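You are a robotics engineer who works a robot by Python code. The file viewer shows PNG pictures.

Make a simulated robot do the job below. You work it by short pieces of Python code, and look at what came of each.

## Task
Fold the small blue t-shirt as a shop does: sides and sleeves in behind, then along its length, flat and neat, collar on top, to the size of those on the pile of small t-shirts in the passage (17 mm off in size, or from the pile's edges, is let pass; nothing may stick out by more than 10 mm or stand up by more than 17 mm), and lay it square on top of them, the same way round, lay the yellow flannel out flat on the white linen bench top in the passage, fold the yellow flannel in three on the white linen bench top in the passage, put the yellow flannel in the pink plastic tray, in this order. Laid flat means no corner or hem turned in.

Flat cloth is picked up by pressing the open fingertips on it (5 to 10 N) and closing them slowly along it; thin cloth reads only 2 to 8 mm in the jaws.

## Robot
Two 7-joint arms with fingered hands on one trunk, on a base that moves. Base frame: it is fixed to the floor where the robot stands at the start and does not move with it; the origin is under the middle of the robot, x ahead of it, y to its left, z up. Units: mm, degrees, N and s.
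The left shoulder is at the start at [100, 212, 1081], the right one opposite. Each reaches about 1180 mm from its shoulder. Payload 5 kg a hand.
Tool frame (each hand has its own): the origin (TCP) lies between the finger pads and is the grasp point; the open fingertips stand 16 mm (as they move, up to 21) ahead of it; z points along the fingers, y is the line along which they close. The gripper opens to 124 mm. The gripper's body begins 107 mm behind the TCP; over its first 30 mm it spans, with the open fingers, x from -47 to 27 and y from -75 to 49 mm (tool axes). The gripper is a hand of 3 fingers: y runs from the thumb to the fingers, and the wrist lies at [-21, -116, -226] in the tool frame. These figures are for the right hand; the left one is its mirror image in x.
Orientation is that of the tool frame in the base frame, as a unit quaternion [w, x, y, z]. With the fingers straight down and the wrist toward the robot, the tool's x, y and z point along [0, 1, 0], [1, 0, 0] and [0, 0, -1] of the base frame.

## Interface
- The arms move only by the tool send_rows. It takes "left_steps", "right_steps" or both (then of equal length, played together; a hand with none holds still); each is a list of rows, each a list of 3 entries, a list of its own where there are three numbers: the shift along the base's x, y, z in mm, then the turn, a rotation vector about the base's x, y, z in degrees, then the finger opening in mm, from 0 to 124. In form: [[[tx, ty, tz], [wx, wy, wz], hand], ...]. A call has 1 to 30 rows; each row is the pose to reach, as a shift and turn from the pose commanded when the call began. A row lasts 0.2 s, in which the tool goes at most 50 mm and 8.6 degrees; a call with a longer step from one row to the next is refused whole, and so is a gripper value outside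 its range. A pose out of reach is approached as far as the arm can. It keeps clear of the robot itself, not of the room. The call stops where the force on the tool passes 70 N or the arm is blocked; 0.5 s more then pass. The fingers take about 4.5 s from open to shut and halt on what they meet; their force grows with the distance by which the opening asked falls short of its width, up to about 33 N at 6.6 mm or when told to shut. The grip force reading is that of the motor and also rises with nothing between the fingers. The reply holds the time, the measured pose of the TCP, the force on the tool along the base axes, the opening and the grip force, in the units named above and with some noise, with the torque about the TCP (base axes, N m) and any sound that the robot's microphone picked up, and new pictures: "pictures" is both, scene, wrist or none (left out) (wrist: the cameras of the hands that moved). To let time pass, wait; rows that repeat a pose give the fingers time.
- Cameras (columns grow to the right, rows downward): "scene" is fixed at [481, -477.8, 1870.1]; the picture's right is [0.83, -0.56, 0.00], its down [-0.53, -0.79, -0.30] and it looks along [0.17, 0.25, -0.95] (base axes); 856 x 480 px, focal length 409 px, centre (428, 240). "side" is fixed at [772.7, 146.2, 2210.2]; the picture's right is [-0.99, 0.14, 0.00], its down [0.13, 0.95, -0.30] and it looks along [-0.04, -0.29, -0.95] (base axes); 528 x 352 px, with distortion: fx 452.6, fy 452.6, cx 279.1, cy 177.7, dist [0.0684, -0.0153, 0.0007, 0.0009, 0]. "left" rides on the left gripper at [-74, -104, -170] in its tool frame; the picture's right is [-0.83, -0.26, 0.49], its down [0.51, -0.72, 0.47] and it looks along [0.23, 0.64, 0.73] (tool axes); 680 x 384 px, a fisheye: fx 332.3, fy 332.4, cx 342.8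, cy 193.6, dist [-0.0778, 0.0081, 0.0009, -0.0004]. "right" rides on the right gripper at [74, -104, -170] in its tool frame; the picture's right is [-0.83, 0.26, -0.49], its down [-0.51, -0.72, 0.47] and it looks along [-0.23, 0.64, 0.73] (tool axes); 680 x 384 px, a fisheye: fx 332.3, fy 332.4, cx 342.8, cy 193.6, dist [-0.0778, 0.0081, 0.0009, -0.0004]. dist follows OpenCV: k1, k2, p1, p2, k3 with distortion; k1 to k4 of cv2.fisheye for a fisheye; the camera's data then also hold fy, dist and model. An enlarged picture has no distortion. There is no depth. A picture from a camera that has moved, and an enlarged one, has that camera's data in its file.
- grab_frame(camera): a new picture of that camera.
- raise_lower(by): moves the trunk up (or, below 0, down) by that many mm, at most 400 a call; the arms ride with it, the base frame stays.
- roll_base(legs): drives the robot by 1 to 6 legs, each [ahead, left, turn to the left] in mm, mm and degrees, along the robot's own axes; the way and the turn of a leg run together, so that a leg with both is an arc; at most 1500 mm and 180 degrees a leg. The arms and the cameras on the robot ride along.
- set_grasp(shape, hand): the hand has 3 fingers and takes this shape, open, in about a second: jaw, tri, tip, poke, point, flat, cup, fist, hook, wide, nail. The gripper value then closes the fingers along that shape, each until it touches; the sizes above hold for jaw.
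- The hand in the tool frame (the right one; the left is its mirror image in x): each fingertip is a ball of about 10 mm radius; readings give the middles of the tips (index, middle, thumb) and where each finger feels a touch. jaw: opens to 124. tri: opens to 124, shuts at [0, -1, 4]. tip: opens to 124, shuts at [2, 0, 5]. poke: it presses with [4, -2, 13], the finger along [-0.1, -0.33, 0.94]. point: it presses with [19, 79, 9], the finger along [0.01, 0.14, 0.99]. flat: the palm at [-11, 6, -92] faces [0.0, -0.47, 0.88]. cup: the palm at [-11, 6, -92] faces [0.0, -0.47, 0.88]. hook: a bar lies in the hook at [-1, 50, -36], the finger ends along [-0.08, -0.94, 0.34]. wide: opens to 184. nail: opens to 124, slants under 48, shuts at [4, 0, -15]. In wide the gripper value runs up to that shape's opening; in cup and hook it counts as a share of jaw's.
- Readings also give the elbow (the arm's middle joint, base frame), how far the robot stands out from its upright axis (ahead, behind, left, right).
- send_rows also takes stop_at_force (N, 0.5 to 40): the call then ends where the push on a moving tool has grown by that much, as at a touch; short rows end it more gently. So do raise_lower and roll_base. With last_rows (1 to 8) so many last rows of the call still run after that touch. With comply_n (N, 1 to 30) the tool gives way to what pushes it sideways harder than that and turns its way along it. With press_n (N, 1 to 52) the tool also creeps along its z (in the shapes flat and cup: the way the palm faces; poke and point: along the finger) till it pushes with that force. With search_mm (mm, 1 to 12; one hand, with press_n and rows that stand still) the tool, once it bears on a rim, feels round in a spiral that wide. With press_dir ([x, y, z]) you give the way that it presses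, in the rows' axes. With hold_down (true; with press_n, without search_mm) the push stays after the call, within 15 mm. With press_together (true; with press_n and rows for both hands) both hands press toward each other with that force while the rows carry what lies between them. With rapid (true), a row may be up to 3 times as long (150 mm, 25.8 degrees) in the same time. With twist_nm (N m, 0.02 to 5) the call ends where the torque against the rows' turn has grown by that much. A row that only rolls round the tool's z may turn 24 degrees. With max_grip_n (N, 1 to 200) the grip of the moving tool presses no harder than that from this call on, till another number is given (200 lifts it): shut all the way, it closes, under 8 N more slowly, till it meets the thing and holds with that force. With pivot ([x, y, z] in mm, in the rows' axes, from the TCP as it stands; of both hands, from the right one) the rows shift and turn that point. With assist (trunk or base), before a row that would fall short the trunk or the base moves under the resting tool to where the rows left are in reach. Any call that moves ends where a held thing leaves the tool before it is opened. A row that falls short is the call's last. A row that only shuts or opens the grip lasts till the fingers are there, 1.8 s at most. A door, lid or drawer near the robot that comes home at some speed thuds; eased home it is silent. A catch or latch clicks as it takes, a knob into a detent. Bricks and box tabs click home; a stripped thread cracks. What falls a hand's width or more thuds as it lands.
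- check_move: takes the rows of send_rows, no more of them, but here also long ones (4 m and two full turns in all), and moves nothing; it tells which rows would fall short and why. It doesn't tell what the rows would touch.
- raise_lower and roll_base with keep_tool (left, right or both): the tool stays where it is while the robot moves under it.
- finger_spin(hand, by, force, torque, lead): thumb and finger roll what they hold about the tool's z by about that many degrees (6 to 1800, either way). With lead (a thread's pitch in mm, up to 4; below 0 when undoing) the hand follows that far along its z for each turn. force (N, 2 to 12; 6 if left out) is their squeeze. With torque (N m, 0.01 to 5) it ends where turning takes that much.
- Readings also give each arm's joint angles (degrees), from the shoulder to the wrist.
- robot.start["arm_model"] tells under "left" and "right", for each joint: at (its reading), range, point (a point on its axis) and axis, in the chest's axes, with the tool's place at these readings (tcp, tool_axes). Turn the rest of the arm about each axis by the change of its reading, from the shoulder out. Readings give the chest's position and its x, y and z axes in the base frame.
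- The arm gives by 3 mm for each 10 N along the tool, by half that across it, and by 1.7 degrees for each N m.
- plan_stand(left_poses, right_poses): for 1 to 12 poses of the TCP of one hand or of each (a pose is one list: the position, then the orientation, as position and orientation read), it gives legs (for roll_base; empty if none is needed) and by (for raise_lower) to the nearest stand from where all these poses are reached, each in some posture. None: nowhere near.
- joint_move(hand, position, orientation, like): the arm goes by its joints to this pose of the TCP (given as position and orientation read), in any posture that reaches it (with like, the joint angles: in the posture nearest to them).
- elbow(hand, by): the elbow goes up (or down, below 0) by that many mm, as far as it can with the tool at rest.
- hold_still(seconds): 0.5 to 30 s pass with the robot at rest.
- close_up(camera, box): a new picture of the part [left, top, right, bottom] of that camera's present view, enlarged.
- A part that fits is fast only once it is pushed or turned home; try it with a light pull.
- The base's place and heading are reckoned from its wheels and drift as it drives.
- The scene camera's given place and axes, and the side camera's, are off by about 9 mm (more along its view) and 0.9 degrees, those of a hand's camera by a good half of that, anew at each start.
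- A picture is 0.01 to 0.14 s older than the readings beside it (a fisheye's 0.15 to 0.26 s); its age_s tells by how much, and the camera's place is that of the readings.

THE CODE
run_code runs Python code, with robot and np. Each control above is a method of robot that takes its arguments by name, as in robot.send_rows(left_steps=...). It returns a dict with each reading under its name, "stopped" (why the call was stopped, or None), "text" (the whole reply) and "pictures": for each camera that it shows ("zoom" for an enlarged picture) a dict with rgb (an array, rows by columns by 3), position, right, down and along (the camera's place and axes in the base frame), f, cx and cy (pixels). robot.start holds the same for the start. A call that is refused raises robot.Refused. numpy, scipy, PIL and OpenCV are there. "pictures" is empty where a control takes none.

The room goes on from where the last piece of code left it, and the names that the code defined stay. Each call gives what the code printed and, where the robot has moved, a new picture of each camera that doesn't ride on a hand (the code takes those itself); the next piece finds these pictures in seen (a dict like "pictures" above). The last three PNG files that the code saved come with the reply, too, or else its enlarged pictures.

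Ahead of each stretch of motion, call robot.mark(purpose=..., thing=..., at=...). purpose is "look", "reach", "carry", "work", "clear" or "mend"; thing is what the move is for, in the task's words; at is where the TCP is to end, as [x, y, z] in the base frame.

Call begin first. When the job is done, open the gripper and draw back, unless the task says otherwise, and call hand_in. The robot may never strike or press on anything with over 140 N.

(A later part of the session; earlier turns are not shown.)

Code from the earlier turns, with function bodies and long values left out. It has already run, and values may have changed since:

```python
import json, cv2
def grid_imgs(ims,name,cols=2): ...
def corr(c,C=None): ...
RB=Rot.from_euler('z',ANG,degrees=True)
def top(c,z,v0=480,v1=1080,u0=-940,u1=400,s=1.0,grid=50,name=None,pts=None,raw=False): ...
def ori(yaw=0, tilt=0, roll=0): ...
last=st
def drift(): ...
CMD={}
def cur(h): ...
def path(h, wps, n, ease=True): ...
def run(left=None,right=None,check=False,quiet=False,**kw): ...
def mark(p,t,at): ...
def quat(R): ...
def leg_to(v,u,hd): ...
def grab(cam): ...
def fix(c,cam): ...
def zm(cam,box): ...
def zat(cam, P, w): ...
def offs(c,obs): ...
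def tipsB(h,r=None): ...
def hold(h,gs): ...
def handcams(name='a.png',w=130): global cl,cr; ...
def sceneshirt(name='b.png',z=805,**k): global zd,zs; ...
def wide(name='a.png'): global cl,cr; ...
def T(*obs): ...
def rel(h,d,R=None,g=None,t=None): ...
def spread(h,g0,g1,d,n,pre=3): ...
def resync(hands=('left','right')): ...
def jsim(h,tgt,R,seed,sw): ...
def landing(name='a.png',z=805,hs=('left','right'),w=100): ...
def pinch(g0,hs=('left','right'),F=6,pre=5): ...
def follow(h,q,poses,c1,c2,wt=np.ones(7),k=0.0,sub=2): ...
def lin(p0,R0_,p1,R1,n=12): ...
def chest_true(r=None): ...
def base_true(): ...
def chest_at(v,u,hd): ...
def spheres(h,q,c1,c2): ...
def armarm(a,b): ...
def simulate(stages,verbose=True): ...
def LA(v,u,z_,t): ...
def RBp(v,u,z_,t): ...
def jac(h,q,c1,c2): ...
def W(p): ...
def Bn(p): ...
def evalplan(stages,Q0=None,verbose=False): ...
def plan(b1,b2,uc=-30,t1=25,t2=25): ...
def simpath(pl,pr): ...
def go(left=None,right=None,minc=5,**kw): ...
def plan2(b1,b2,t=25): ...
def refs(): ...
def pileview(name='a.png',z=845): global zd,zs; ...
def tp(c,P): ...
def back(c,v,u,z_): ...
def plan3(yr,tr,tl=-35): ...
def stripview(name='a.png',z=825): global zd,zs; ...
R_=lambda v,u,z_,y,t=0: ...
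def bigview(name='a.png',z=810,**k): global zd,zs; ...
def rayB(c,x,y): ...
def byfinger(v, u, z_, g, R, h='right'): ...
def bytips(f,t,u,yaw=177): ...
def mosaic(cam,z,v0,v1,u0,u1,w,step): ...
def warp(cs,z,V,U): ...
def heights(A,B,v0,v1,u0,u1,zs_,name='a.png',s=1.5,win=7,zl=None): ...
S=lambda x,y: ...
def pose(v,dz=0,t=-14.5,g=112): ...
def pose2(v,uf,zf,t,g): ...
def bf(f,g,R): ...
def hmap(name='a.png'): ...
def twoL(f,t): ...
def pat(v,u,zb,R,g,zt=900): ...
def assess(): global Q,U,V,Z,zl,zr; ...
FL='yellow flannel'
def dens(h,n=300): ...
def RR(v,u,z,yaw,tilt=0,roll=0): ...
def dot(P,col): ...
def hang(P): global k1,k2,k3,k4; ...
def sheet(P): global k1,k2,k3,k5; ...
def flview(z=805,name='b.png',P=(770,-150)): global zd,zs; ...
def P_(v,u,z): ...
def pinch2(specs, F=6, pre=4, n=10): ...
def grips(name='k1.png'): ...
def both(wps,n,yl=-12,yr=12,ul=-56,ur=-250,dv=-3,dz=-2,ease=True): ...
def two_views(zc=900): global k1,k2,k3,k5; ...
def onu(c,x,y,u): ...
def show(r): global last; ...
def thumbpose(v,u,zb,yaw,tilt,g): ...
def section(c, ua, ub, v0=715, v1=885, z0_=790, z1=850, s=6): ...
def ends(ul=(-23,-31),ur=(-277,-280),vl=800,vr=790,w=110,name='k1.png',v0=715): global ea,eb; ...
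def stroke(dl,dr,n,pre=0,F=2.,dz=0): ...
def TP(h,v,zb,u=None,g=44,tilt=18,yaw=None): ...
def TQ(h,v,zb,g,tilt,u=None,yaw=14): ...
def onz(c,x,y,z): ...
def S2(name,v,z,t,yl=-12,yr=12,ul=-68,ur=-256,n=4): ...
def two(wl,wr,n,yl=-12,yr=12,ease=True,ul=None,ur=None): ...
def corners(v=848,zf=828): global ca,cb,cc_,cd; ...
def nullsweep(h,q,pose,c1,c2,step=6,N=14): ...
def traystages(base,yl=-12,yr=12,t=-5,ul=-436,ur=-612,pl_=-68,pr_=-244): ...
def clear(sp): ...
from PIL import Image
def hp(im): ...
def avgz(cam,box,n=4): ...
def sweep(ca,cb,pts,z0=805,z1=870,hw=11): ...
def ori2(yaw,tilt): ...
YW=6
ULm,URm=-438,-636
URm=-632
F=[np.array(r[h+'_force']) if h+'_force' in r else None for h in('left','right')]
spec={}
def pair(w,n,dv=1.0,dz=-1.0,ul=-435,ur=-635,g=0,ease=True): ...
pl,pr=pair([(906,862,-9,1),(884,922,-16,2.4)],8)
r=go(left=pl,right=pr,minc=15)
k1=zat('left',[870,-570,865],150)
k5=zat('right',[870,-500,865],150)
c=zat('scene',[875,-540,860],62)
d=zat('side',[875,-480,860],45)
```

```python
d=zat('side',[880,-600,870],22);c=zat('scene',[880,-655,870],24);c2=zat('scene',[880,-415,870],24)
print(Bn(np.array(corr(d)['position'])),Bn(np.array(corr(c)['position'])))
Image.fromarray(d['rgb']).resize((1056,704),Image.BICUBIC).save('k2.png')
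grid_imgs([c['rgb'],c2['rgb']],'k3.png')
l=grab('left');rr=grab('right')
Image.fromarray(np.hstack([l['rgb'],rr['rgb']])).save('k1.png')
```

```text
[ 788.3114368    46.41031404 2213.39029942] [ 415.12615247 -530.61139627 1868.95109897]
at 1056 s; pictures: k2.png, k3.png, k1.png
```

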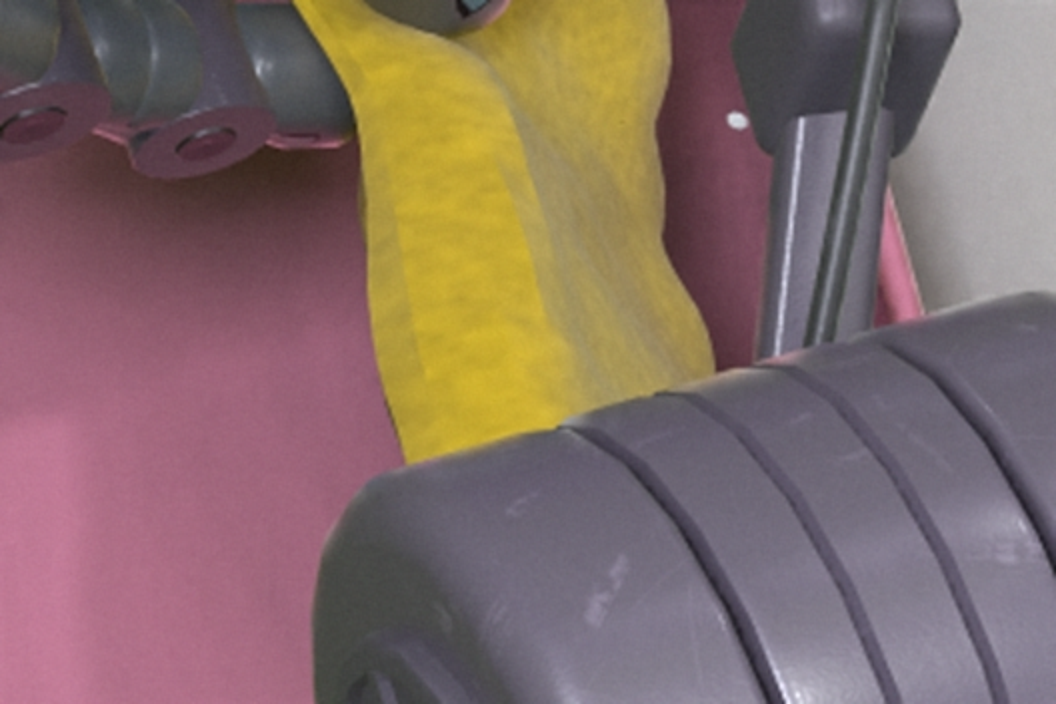

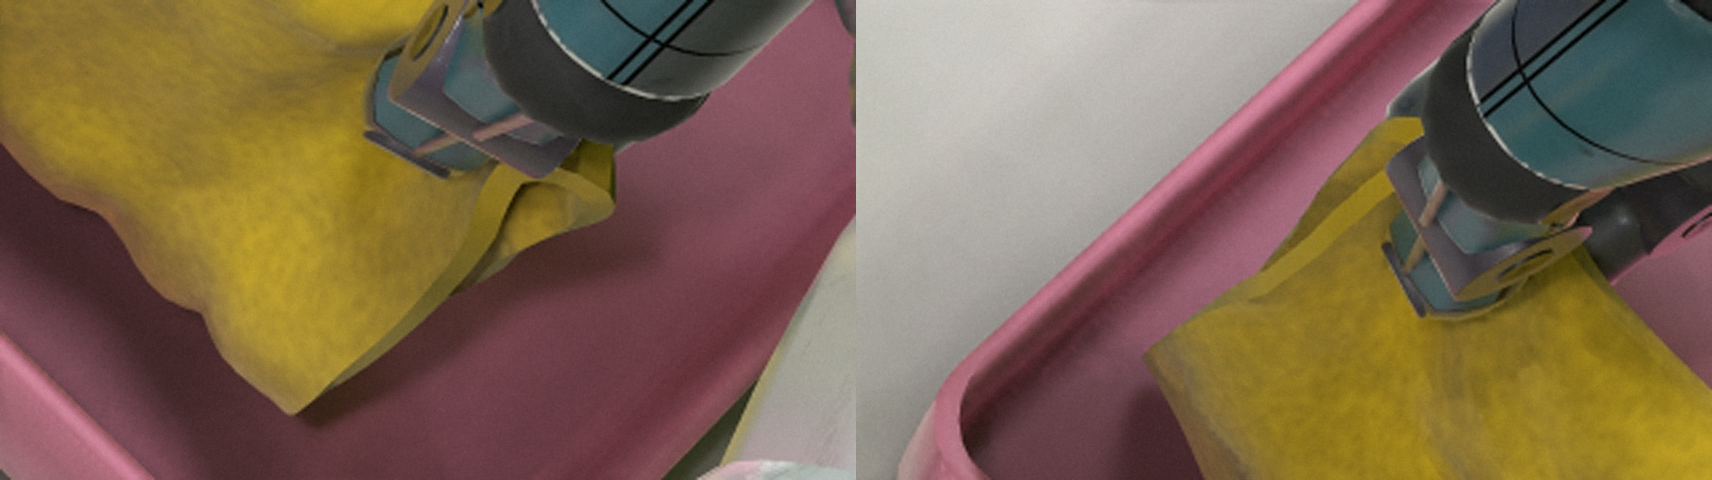

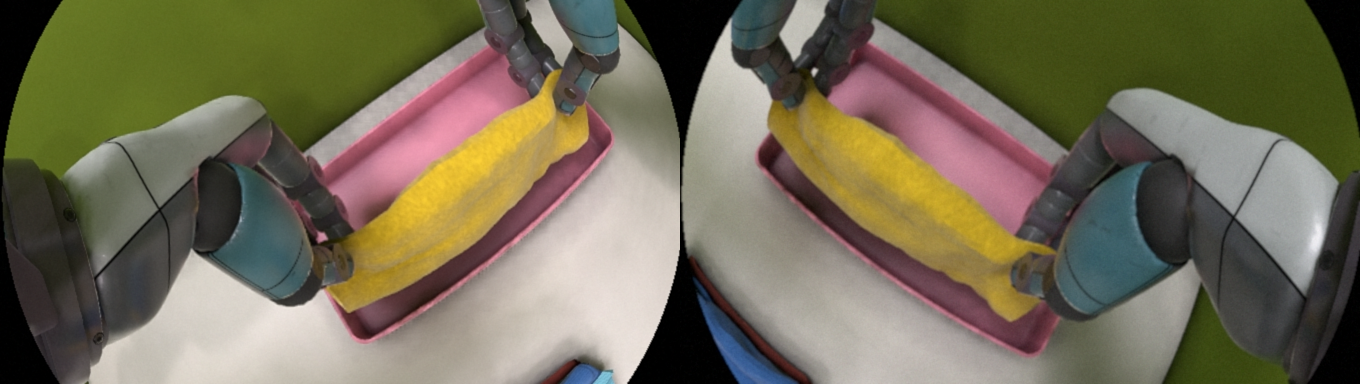

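```python
pl,pr=pair([(850,938,-12,1),(812,930,-8,2),(806,902,-8,2.9),(835,890,-14,3.9),(872,880,-18,5),(892,870,-18,5.7)],18,dv=4,dz=0,ul=-436,ur=-633)
mark('mend',FL,pl[-1][0])
r=go(left=pl,right=pr,minc=12)
k1=zat('left',[860,-570,845],150);k5=zat('right',[860,-500,845],150)
grid_imgs([k1['rgb'],k5['rgb']],'k1.png')
c=zat('scene',[865,-540,845],62);Image.fromarray(c['rgb']).resize((1284,720),Image.BICUBIC).save('k3.png')
```

```text
sim left [-15 127  41 101  91 -62  73] err 0 (76, 'knuck/back')
sim right [127   1 -86  53  86 -75  12] err 0 (25, 'fore0/Rwall')
sim arm-arm (24, 'cam/cam')
t 1060.3 stopped None
  left [ 892.7 -436.6  869.1] F [-0.5 -1.1  0.1] w 2.9 g 33.2 elb [ 683.  -17. 1253.] [-15 127  42 101  91 -62  73]
  right [ 896.  -632.5  864.2] F [-1.6  2.  -2.6] w 4.0 g 33.0 elb [ 427. -764. 1088.] [127   0 -86  53  86 -74  12]
at 1060 s; pictures: scene, side, k1.png, k3.png
```

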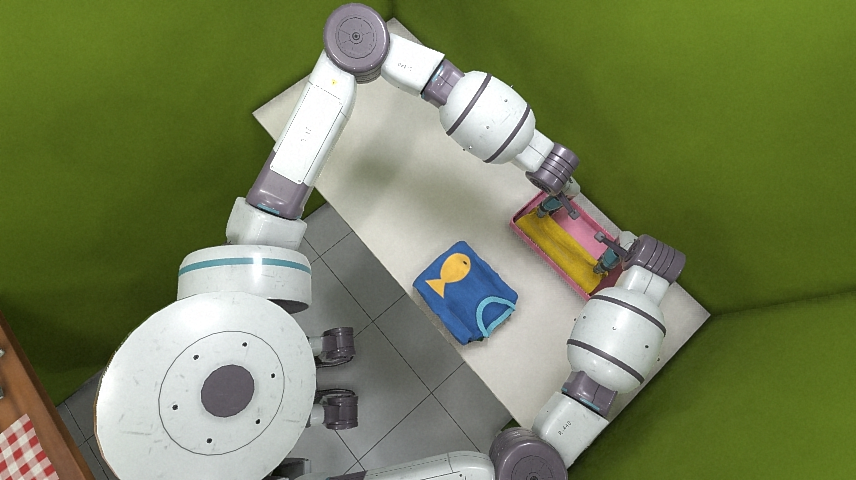

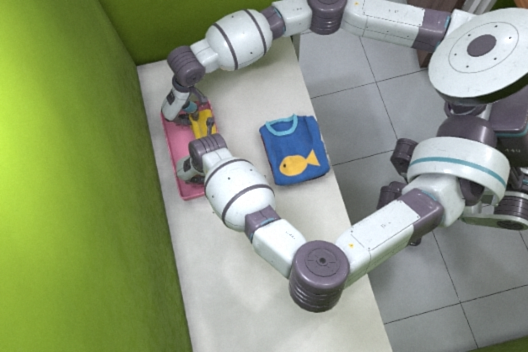

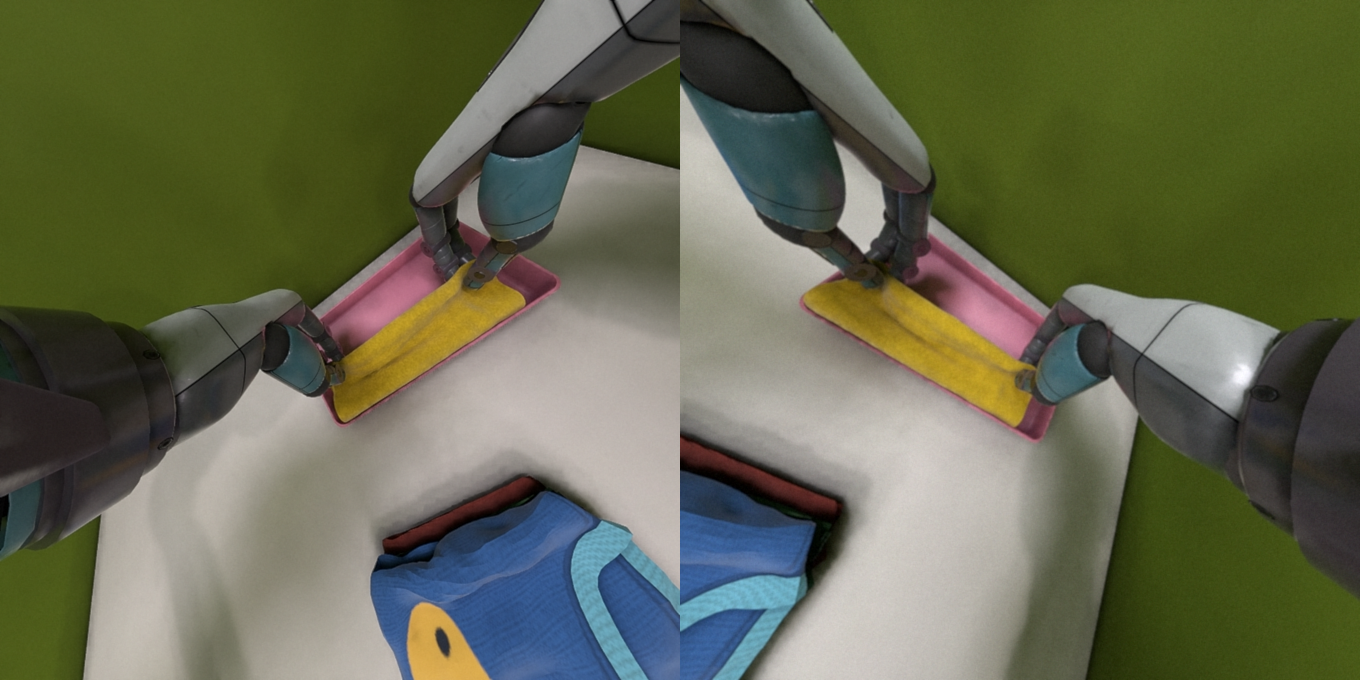

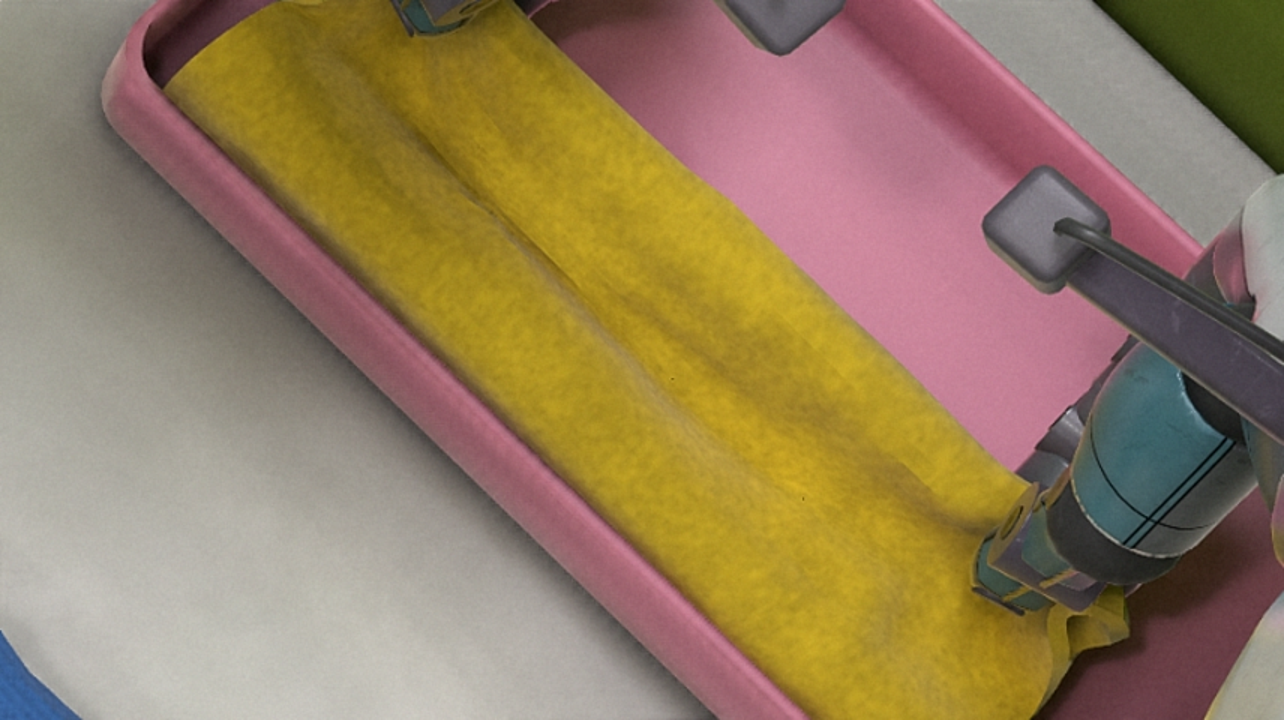

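```python
print(cur('left')[0],cur('right')[0])
c=zat('scene',[865,-655,845],26);c2=zat('scene',[865,-415,845],26);d=zat('side',[865,-620,845],24)
grid_imgs([c['rgb'],c2['rgb']],'k3.png');Image.fromarray(d['rgb']).resize((1056,704),Image.BICUBIC).save('k2.png')
k1=zat('left',[850,-640,840],50);k5=zat('right',[850,-430,840],50)
grid_imgs([k1['rgb'],k5['rgb']],'k1.png')
```

```text
[ 892.71509717 -436.62982638  869.1       ] [ 896. -633.  870.]
at 1060 s; pictures: k3.png, k2.png, k1.png
```

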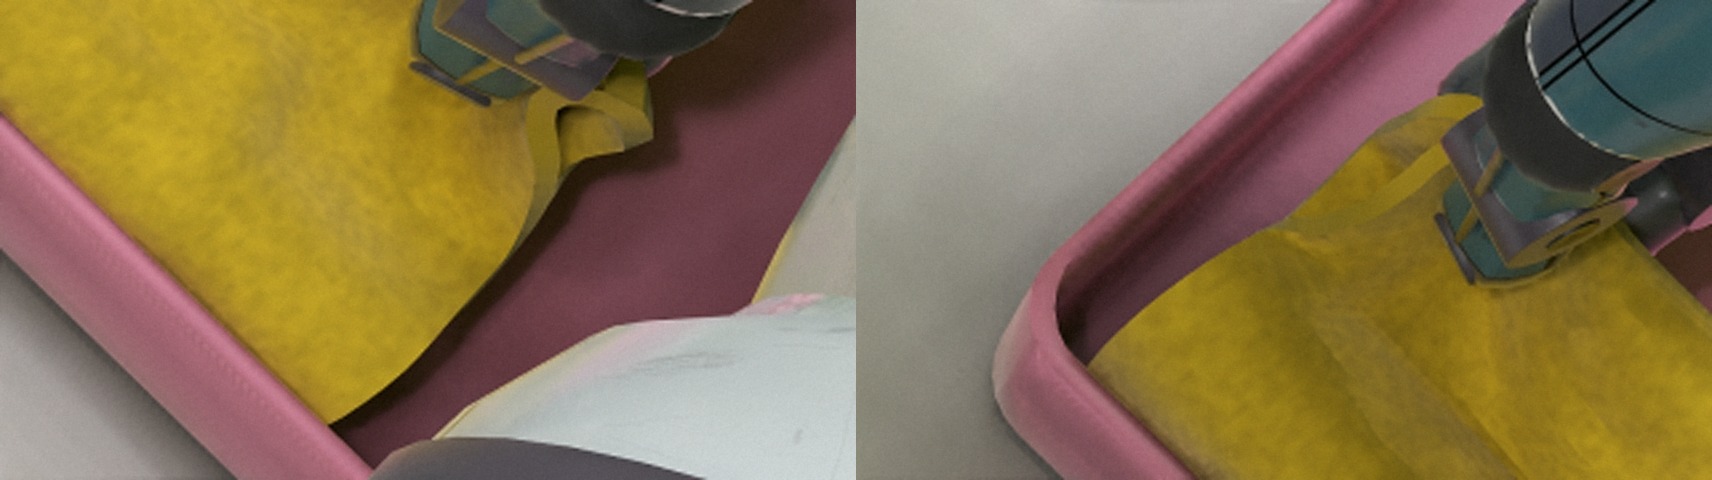

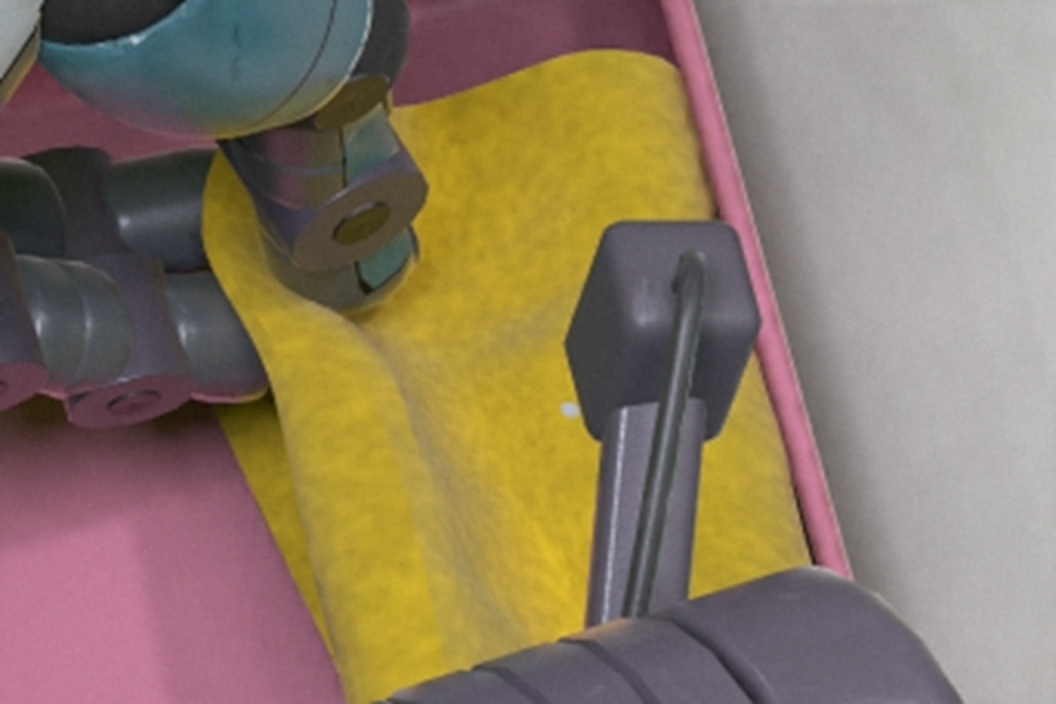

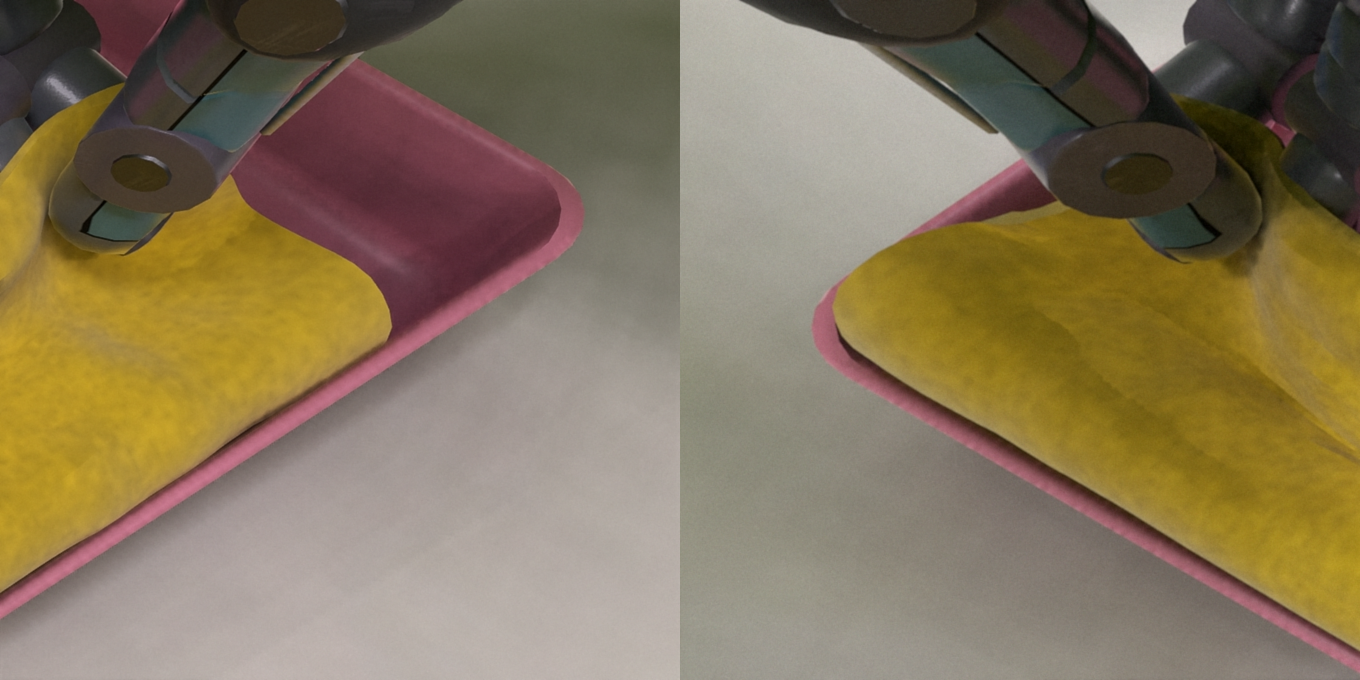

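```python
d=zat('side',[885,-590,830],30);c=zat('scene',[885,-620,830],40)
grid_imgs([top(d,z,v0=810,v1=970,u0=-690,u1=-520,s=4,grid=20) for z in(808,865)],'k1.png')
d2=zat('side',[890,-420,830],26)
Image.fromarray(d2['rgb']).resize((1056,704),Image.BICUBIC).save('k2.png')
k1=zat('left',[890,-560,830],80);k5=zat('right',[890,-510,830],80)
grid_imgs([k1['rgb'],k5['rgb']],'k3.png')
```

```text
at 1060 s; pictures: k1.png, k2.png, k3.png
```

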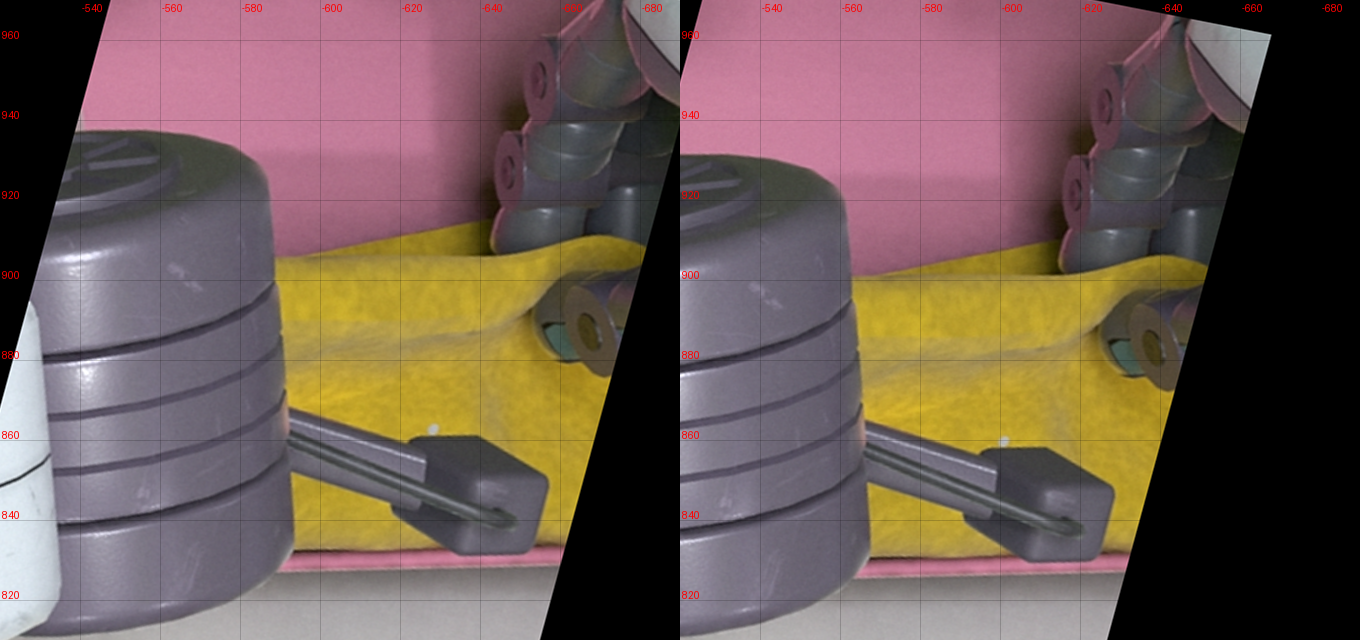

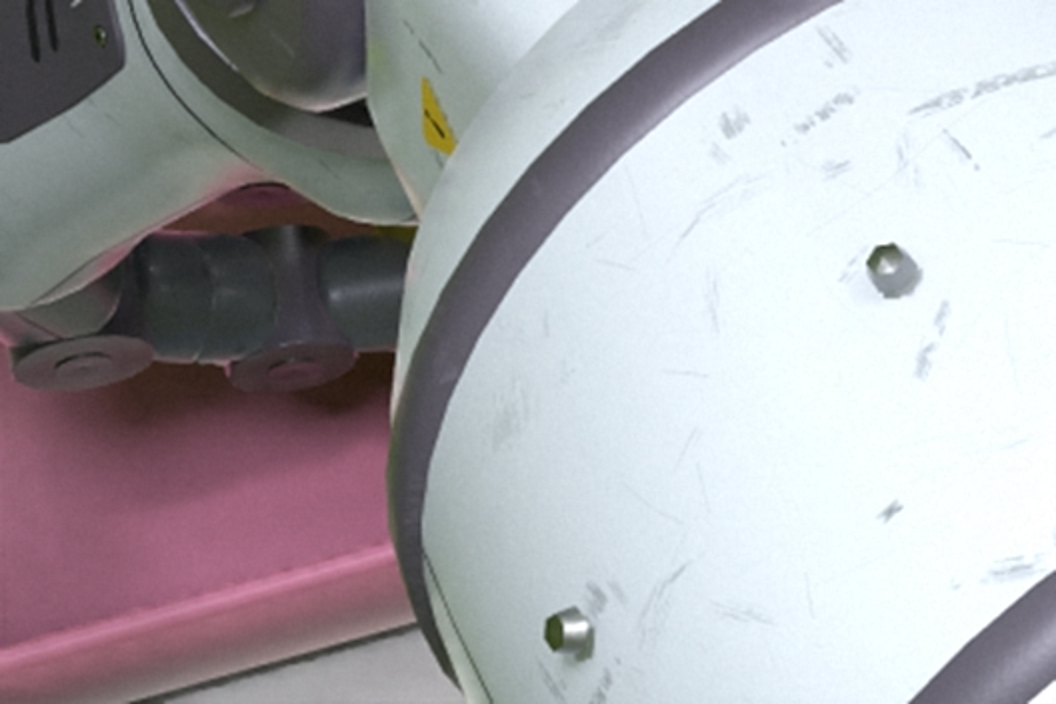

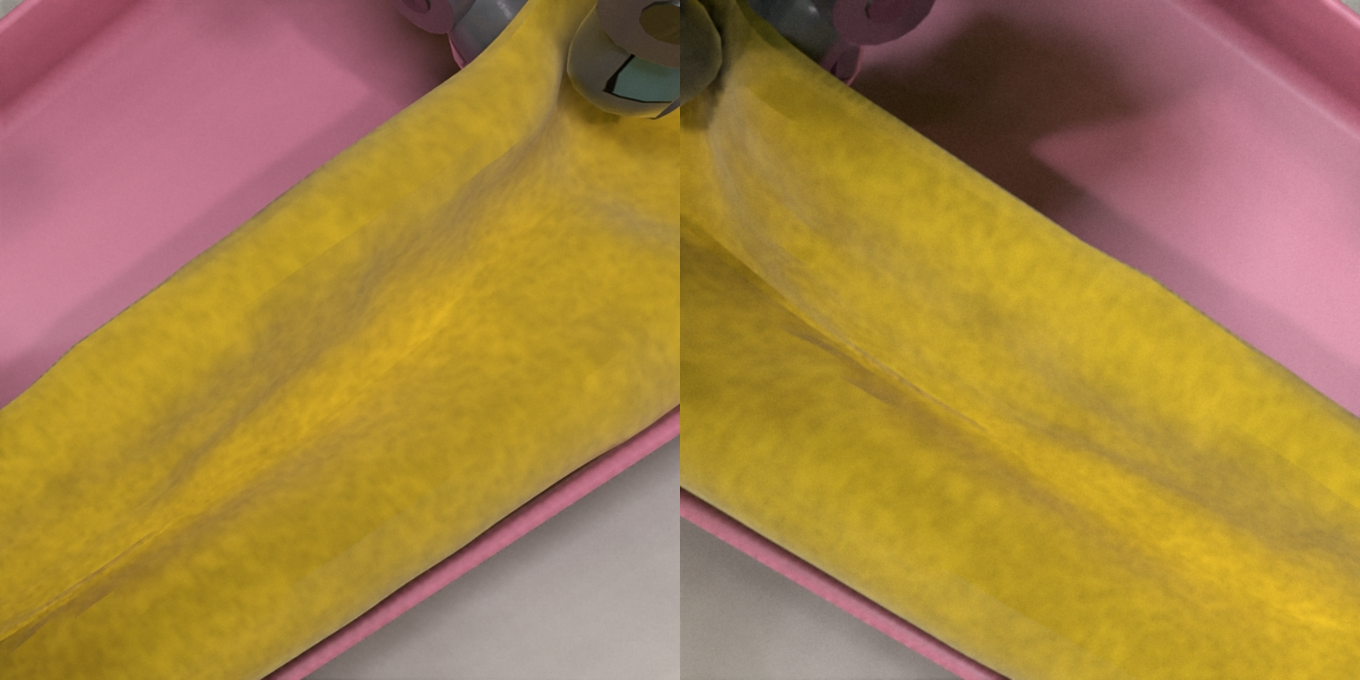

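```python
CMD['right'][0]=np.array(last['right_position'],float)
pl,pr=pair([(907,857,-15,1),(920,842,-9,2),(924,829,-3,2.9)],8,dv=2,dz=-2,ul=-436.5,ur=-632.5)
mark('mend',FL,pl[-1][0])
r=go(left=pl,right=pr,minc=12)
k1=zat('left',[885,-570,820],100);k5=zat('right',[885,-500,820],100)
grid_imgs([k1['rgb'],k5['rgb']],'k1.png')
d2=zat('side',[885,-412,820],20)
Image.fromarray(d2['rgb']).resize((1056,704),Image.BICUBIC).save('k2.png')
flview(z=818,P=(890,-540))
```

```text
sim left [-17 128  37 106  68 -57  89] err 0 (45, 'knuck/tray')
sim right [123   6 -87  63  76 -58  19] err 0 (43, 'knuck/tray')
sim arm-arm (23, 'cam/cam')
t 1062.3 stopped None
  left [ 923.9 -436.7  829.7] F [-0.3 -1.5  0.1] w 2.9 g 32.6 elb [ 689.  -25. 1247.] [-17 128  37 106  68 -57  89]
  right [ 926.  -632.5  827.5] F [-1.   2.2 -1.1] w 3.8 g 33.4 elb [ 404. -798. 1058.] [123   6 -88  63  76 -58  19]
at 1062 s; pictures: scene, side, k1.png, k2.png, b.png
```

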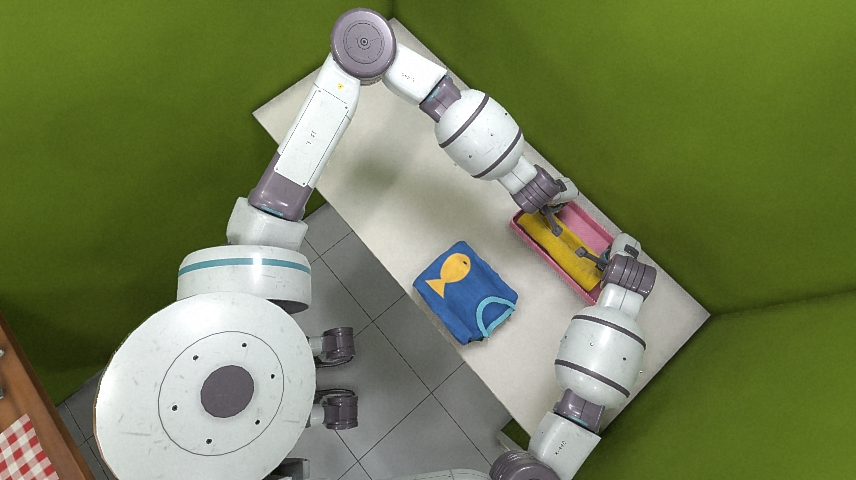

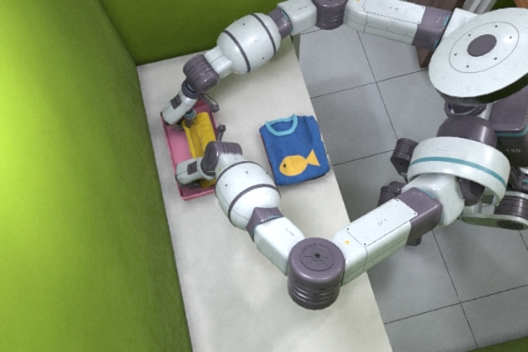

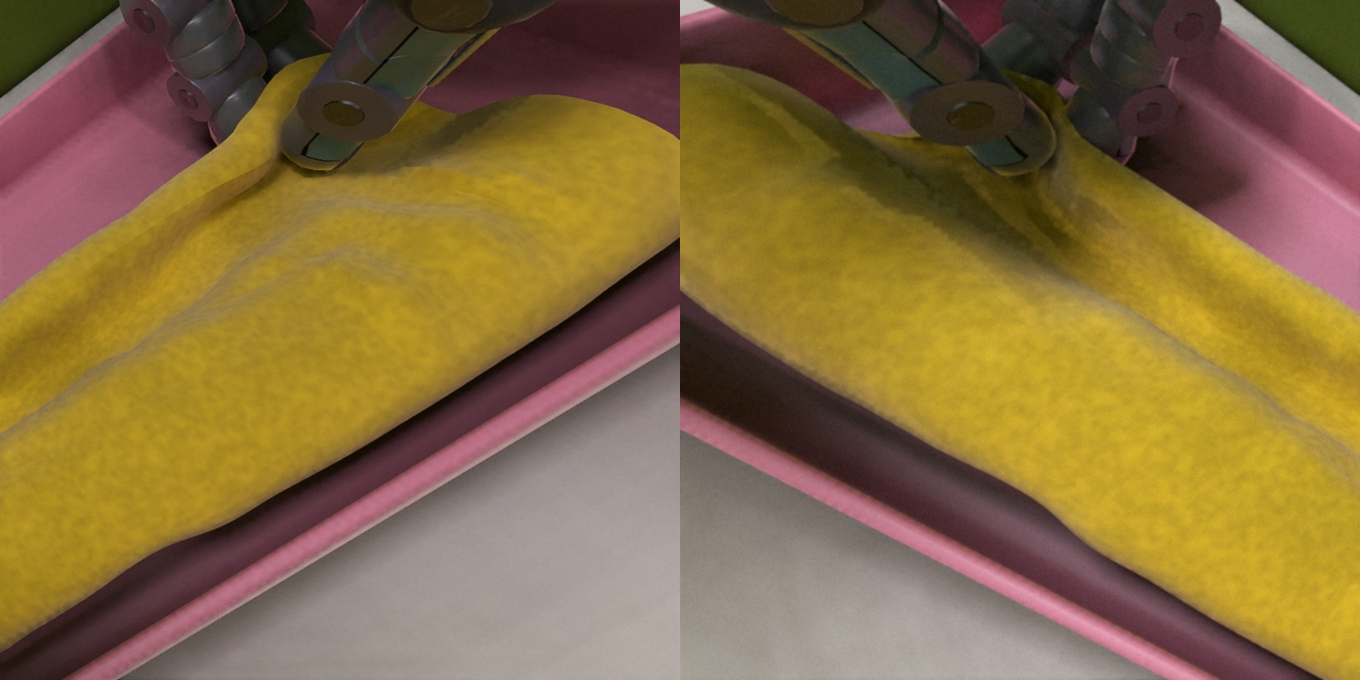

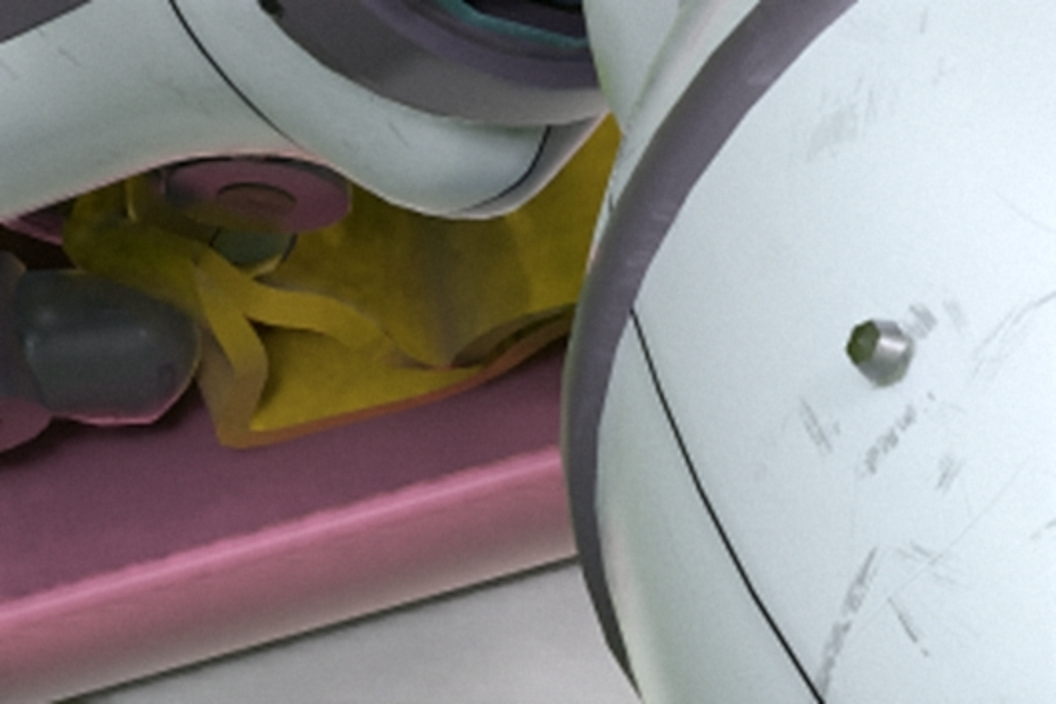

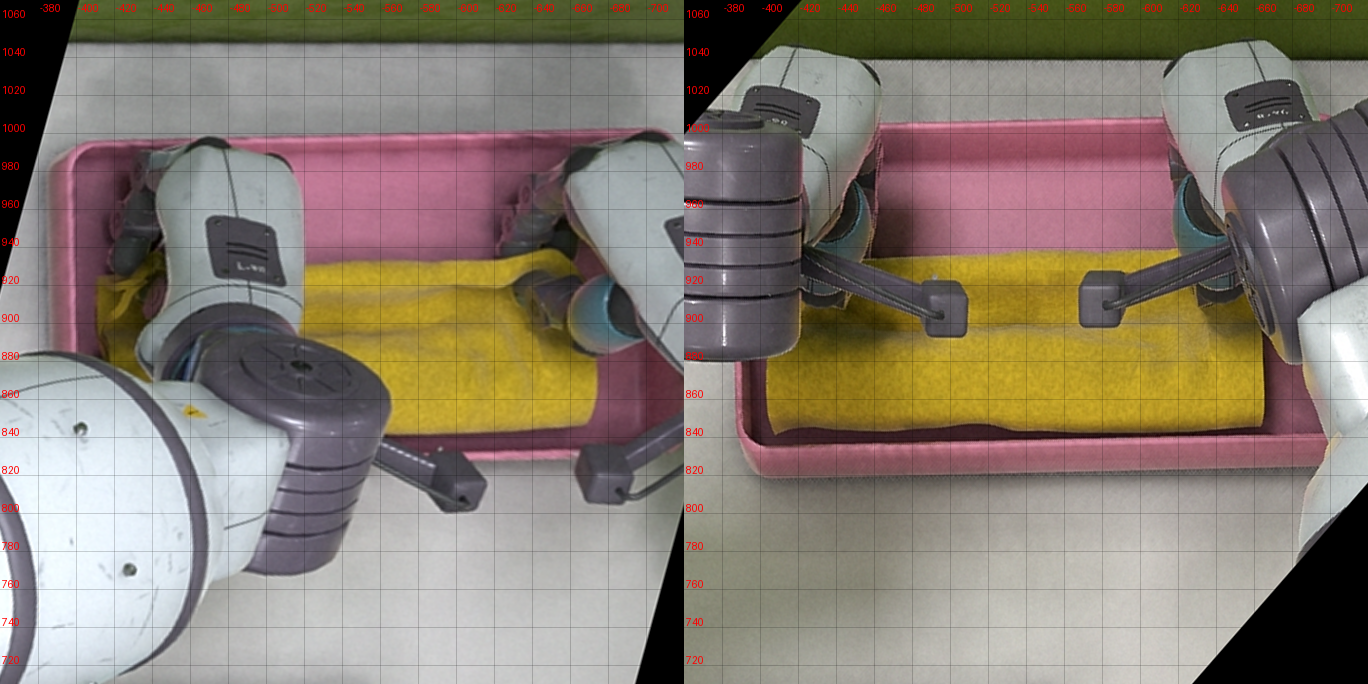

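```python
def avgat(cam,P,w,n=3):
    cs=[zat(cam,P,w) for _ in range(n)];c=dict(cs[0]);c['rgb']=np.mean([x['rgb'] for x in cs],0).astype(np.uint8);return c
zl=avgat('left',[885,-535,830],130);zr=avgat('right',[885,-535,830],130)
def sw(v,u,hw=6):
    best=(-1,)
    for z in np.arange(808,872,1.5):
        A=hp(top(zl,z,v-20,v+20,u-25,u+25,s=2,raw=True));B=hp(top(zr,z,v-20,v+20,u-25,u+25,s=2,raw=True))
        t=A[40-2*hw:40+2*hw,50-24:50+24];S=B[40-2*hw-12:40+2*hw+12,50-24:50+24]
        m=cv2.matchTemplate(S,t,cv2.TM_CCOEFF_NORMED)[:,0];i=m.argmax()
        if m[i]>best[0]: best=(float(m[i]),z,(i-12)/2)
    return int(best[1]),round(best[0],1)
for v in (922,912,902,892,882,872,862,852):
    print(v,[sw(v,u) for u in (-470,-500,-535,-570,-600)])
Image.fromarray(section(avgat('side',[885,-412,820],24),-410,-410,v0=830,v1=950,z0_=795,z1=860,s=8)).save('a.png')
d=avgat('side',[885,-650,820],24);c=avgat('scene',[885,-660,825],28)
grid_imgs([cv2.resize(d['rgb'],(720,480)),c['rgb']],'k3.png')
```

```text
922 [(815, 0.4), (854, 0.9), (863, 0.9), (865, 0.9), (812, 0.6)]
912 [(814, 0.7), (865, 0.9), (871, 0.8), (871, 0.8), (815, 0.7)]
902 [(815, 0.7), (818, 0.8), (866, 0.7), (869, 0.8), (838, 0.8)]
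892 [(830, 0.5), (836, 0.8), (838, 0.7), (871, 0.6), (848, 0.7)]
882 [(842, 0.9), (841, 0.7), (839, 0.7), (860, 0.4), (853, 0.4)]
872 [(842, 0.9), (844, 0.7), (841, 0.6), (865, 0.5), (832, 0.4)]
862 [(841, 0.8), (841, 0.6), (841, 0.5), (812, 0.3), (833, 0.4)]
852 [(835, 0.9), (842, 0.9), (833, 0.9), (832, 0.9), (844, 0.8)]
at 1062 s; pictures: a.png, k3.png
```

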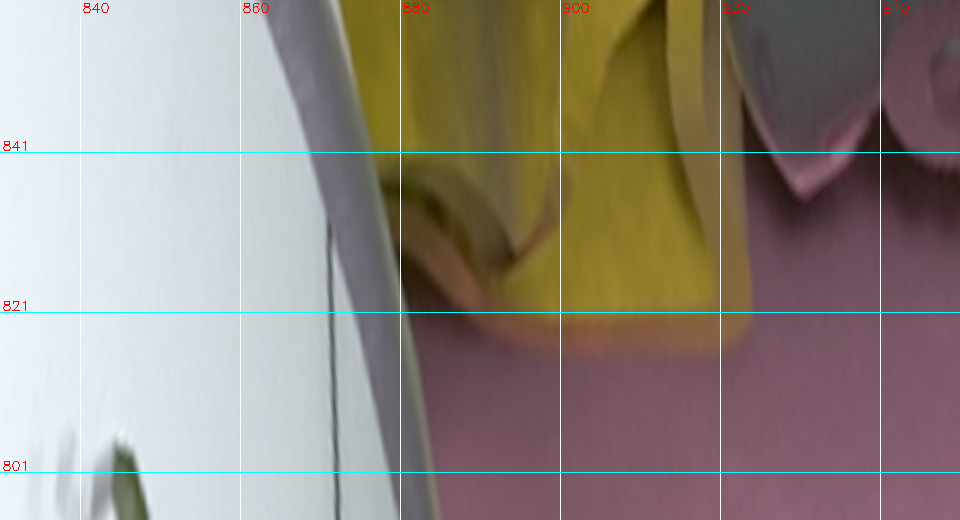

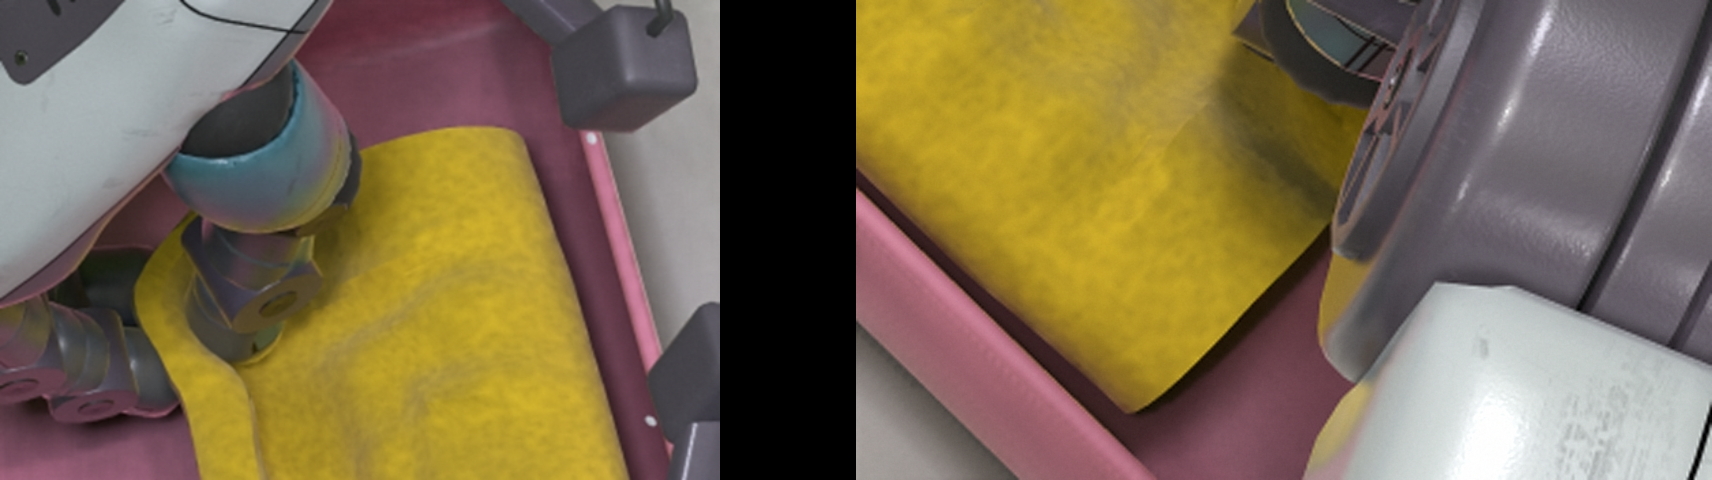

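```python
pl0,Rl,_=cur('left');pr0,Rr,_=cur('right')
G=[8,14,20,26,30,30]
a={h:[(p+np.array([4*g/30,0,0]),R,float(g)) for g in G] for h,p,R in(('left',pl0,Rl),('right',pr0,Rr))}
mark('clear',FL,[890,-300,900])
for yaw,P in((-60,[905,-330,895]),(-70,[900,-330,890]),(-50,[915,-320,885])):
    print(yaw,P)
    evalplan([dict(name='up',left=RR(926,-436,885,-8,-3),right=RR(926,-632,885,8,-3),n=2),dict(name='look',left=(np.array(P,float),ori(yaw,10)),right=RR(905,-600,950,14,-2),n=6)],verbose=True)
    R=ori(yaw,10);print('cam',np.array(P)+RB.inv().apply(R.apply([-74,-104,-170])))
```

```text
-60 [905, -330, 895]
up arm-arm (25, 'cam/cam')
     l [-12 127  38 106  73 -59  82] err 0 (65, 'knuck/back') elb [ 676  -11 1266]
     r [126   5 -85  63  79 -61  16] err 0 (51, 'elbow/Rwall') elb [ 404 -799 1086]
look arm-arm (64, 'cam/cam')
     l [  0  98  34 110  95 -38  -1] err 0 (71, 'knuck/back') elb [ 593  175 1132]
     r [130   7 -83  68  83 -64  13] err 0 (47, 'elbow/Rwall') elb [ 397 -806 1115]
cam [ 774.94402186 -252.73643804 1044.35790753]
-70 [900, -330, 890]
up arm-arm (25, 'cam/cam')
     l [-12 127  38 106  73 -59  82] err 0 (65, 'knuck/back') elb [ 676  -11 1266]
     r [126   5 -85  63  79 -61  16] err 0 (51, 'elbow/Rwall') elb [ 404 -799 1086]
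look arm-arm (68, 'cam/cam')
     l [ -4  98  37 107 110 -39 -21] err 0 (72, 'knuck/back') elb [ 598  170 1132]
     r [130   7 -83  68  83 -64  13] err 0 (47, 'elbow/Rwall') elb [ 397 -806 1115]
cam [ 785.33654114 -231.32626155 1039.35790753]
-50 [915, -320, 885]
up arm-arm (25, 'cam/cam')
     l [-12 127  38 106  73 -59  82] err 0 (65, 'knuck/back') elb [ 676  -11 1266]
     r [126   5 -85  63  79 -61  16] err 0 (51, 'elbow/Rwall') elb [ 404 -799 1086]
look arm-arm (62, 'cam/cam')
     l [  2  97  31 112  81 -39  18] err 0 (70, 'knuck/back') elb [ 589  179 1127]
     r [130   7 -83  68  83 -64  13] err 0 (47, 'elbow/Rwall') elb [ 397 -806 1115]
cam [ 773.50318767 -266.49422875 1034.35790753]
at 1062 s; pictures: none, as the robot has not moved
```

```python
mark('clear',FL,[945,-335,890])
r=run(**a)
pl0,Rl,_=cur('left');pr0,Rr,_=cur('right')
pl=path('left',[(pl0+[-1,0,45],Rl,32,1),([932,-405,900],ori(-25,2),34,2),([945,-335,890],ori(-68,8),34,3.8)],15)
pr=path('right',[(pr0+[-1,0,45],Rr,32,1),([915,-612,925],ori(12,-2),34,2.4),([908,-605,945],ori(14,-2),34,3.8)],15)
r=go(left=pl,right=pr,minc=15)
k1=avgat('left',[885,-412,820],55);k5=avgat('right',[885,-530,820],130)
k2=avgat('left',[885,-520,820],100)
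grid_imgs([k1['rgb'],k2['rgb']],'k1.png')
d2=avgat('side',[885,-412,820],20)
grid_imgs([k5['rgb'],cv2.resize(d2['rgb'],(900,600),interpolation=cv2.INTER_CUBIC)],'k2.png')
flview(z=818,P=(890,-540))
```

```text
t 1065.0 stopped None
  left [ 928.2 -436.2  830. ] F [-0.5  0.7 -0.1] w 30.2 g 0.0 elb [ 690.  -26. 1247.] [-17 128  37 106  68 -57  88]
  right [ 929.9 -632.4  827.7] F [-0.8 -0.2 -1.4] w 31.5 g 0.0 elb [ 406. -795. 1057.] [123   5 -87  62  76 -58  18]
sim left [-11 104  41 100 114 -39 -23] err 0 (54, 'knuck/tray')
sim right [129   7 -83  67  83 -64  12] err 0 (47, 'elbow/Rwall')
sim arm-arm (22, 'cam/cam')
t 1068.5 stopped None
  left [ 945.2 -333.8  889.8] F [-0.1  0.  -0.2] w 34.0 g 0.1 elb [ 622.  141. 1153.] [-11 103  42 100 114 -39 -23]
  right [ 908.1 -604.9  944.8] F [-0.8 -0.1 -2. ] w 34.0 g 0.1 elb [ 398. -804. 1109.] [129   6 -82  66  82 -64  12]
at 1068 s; pictures: scene, side, k1.png, k2.png, b.png
```

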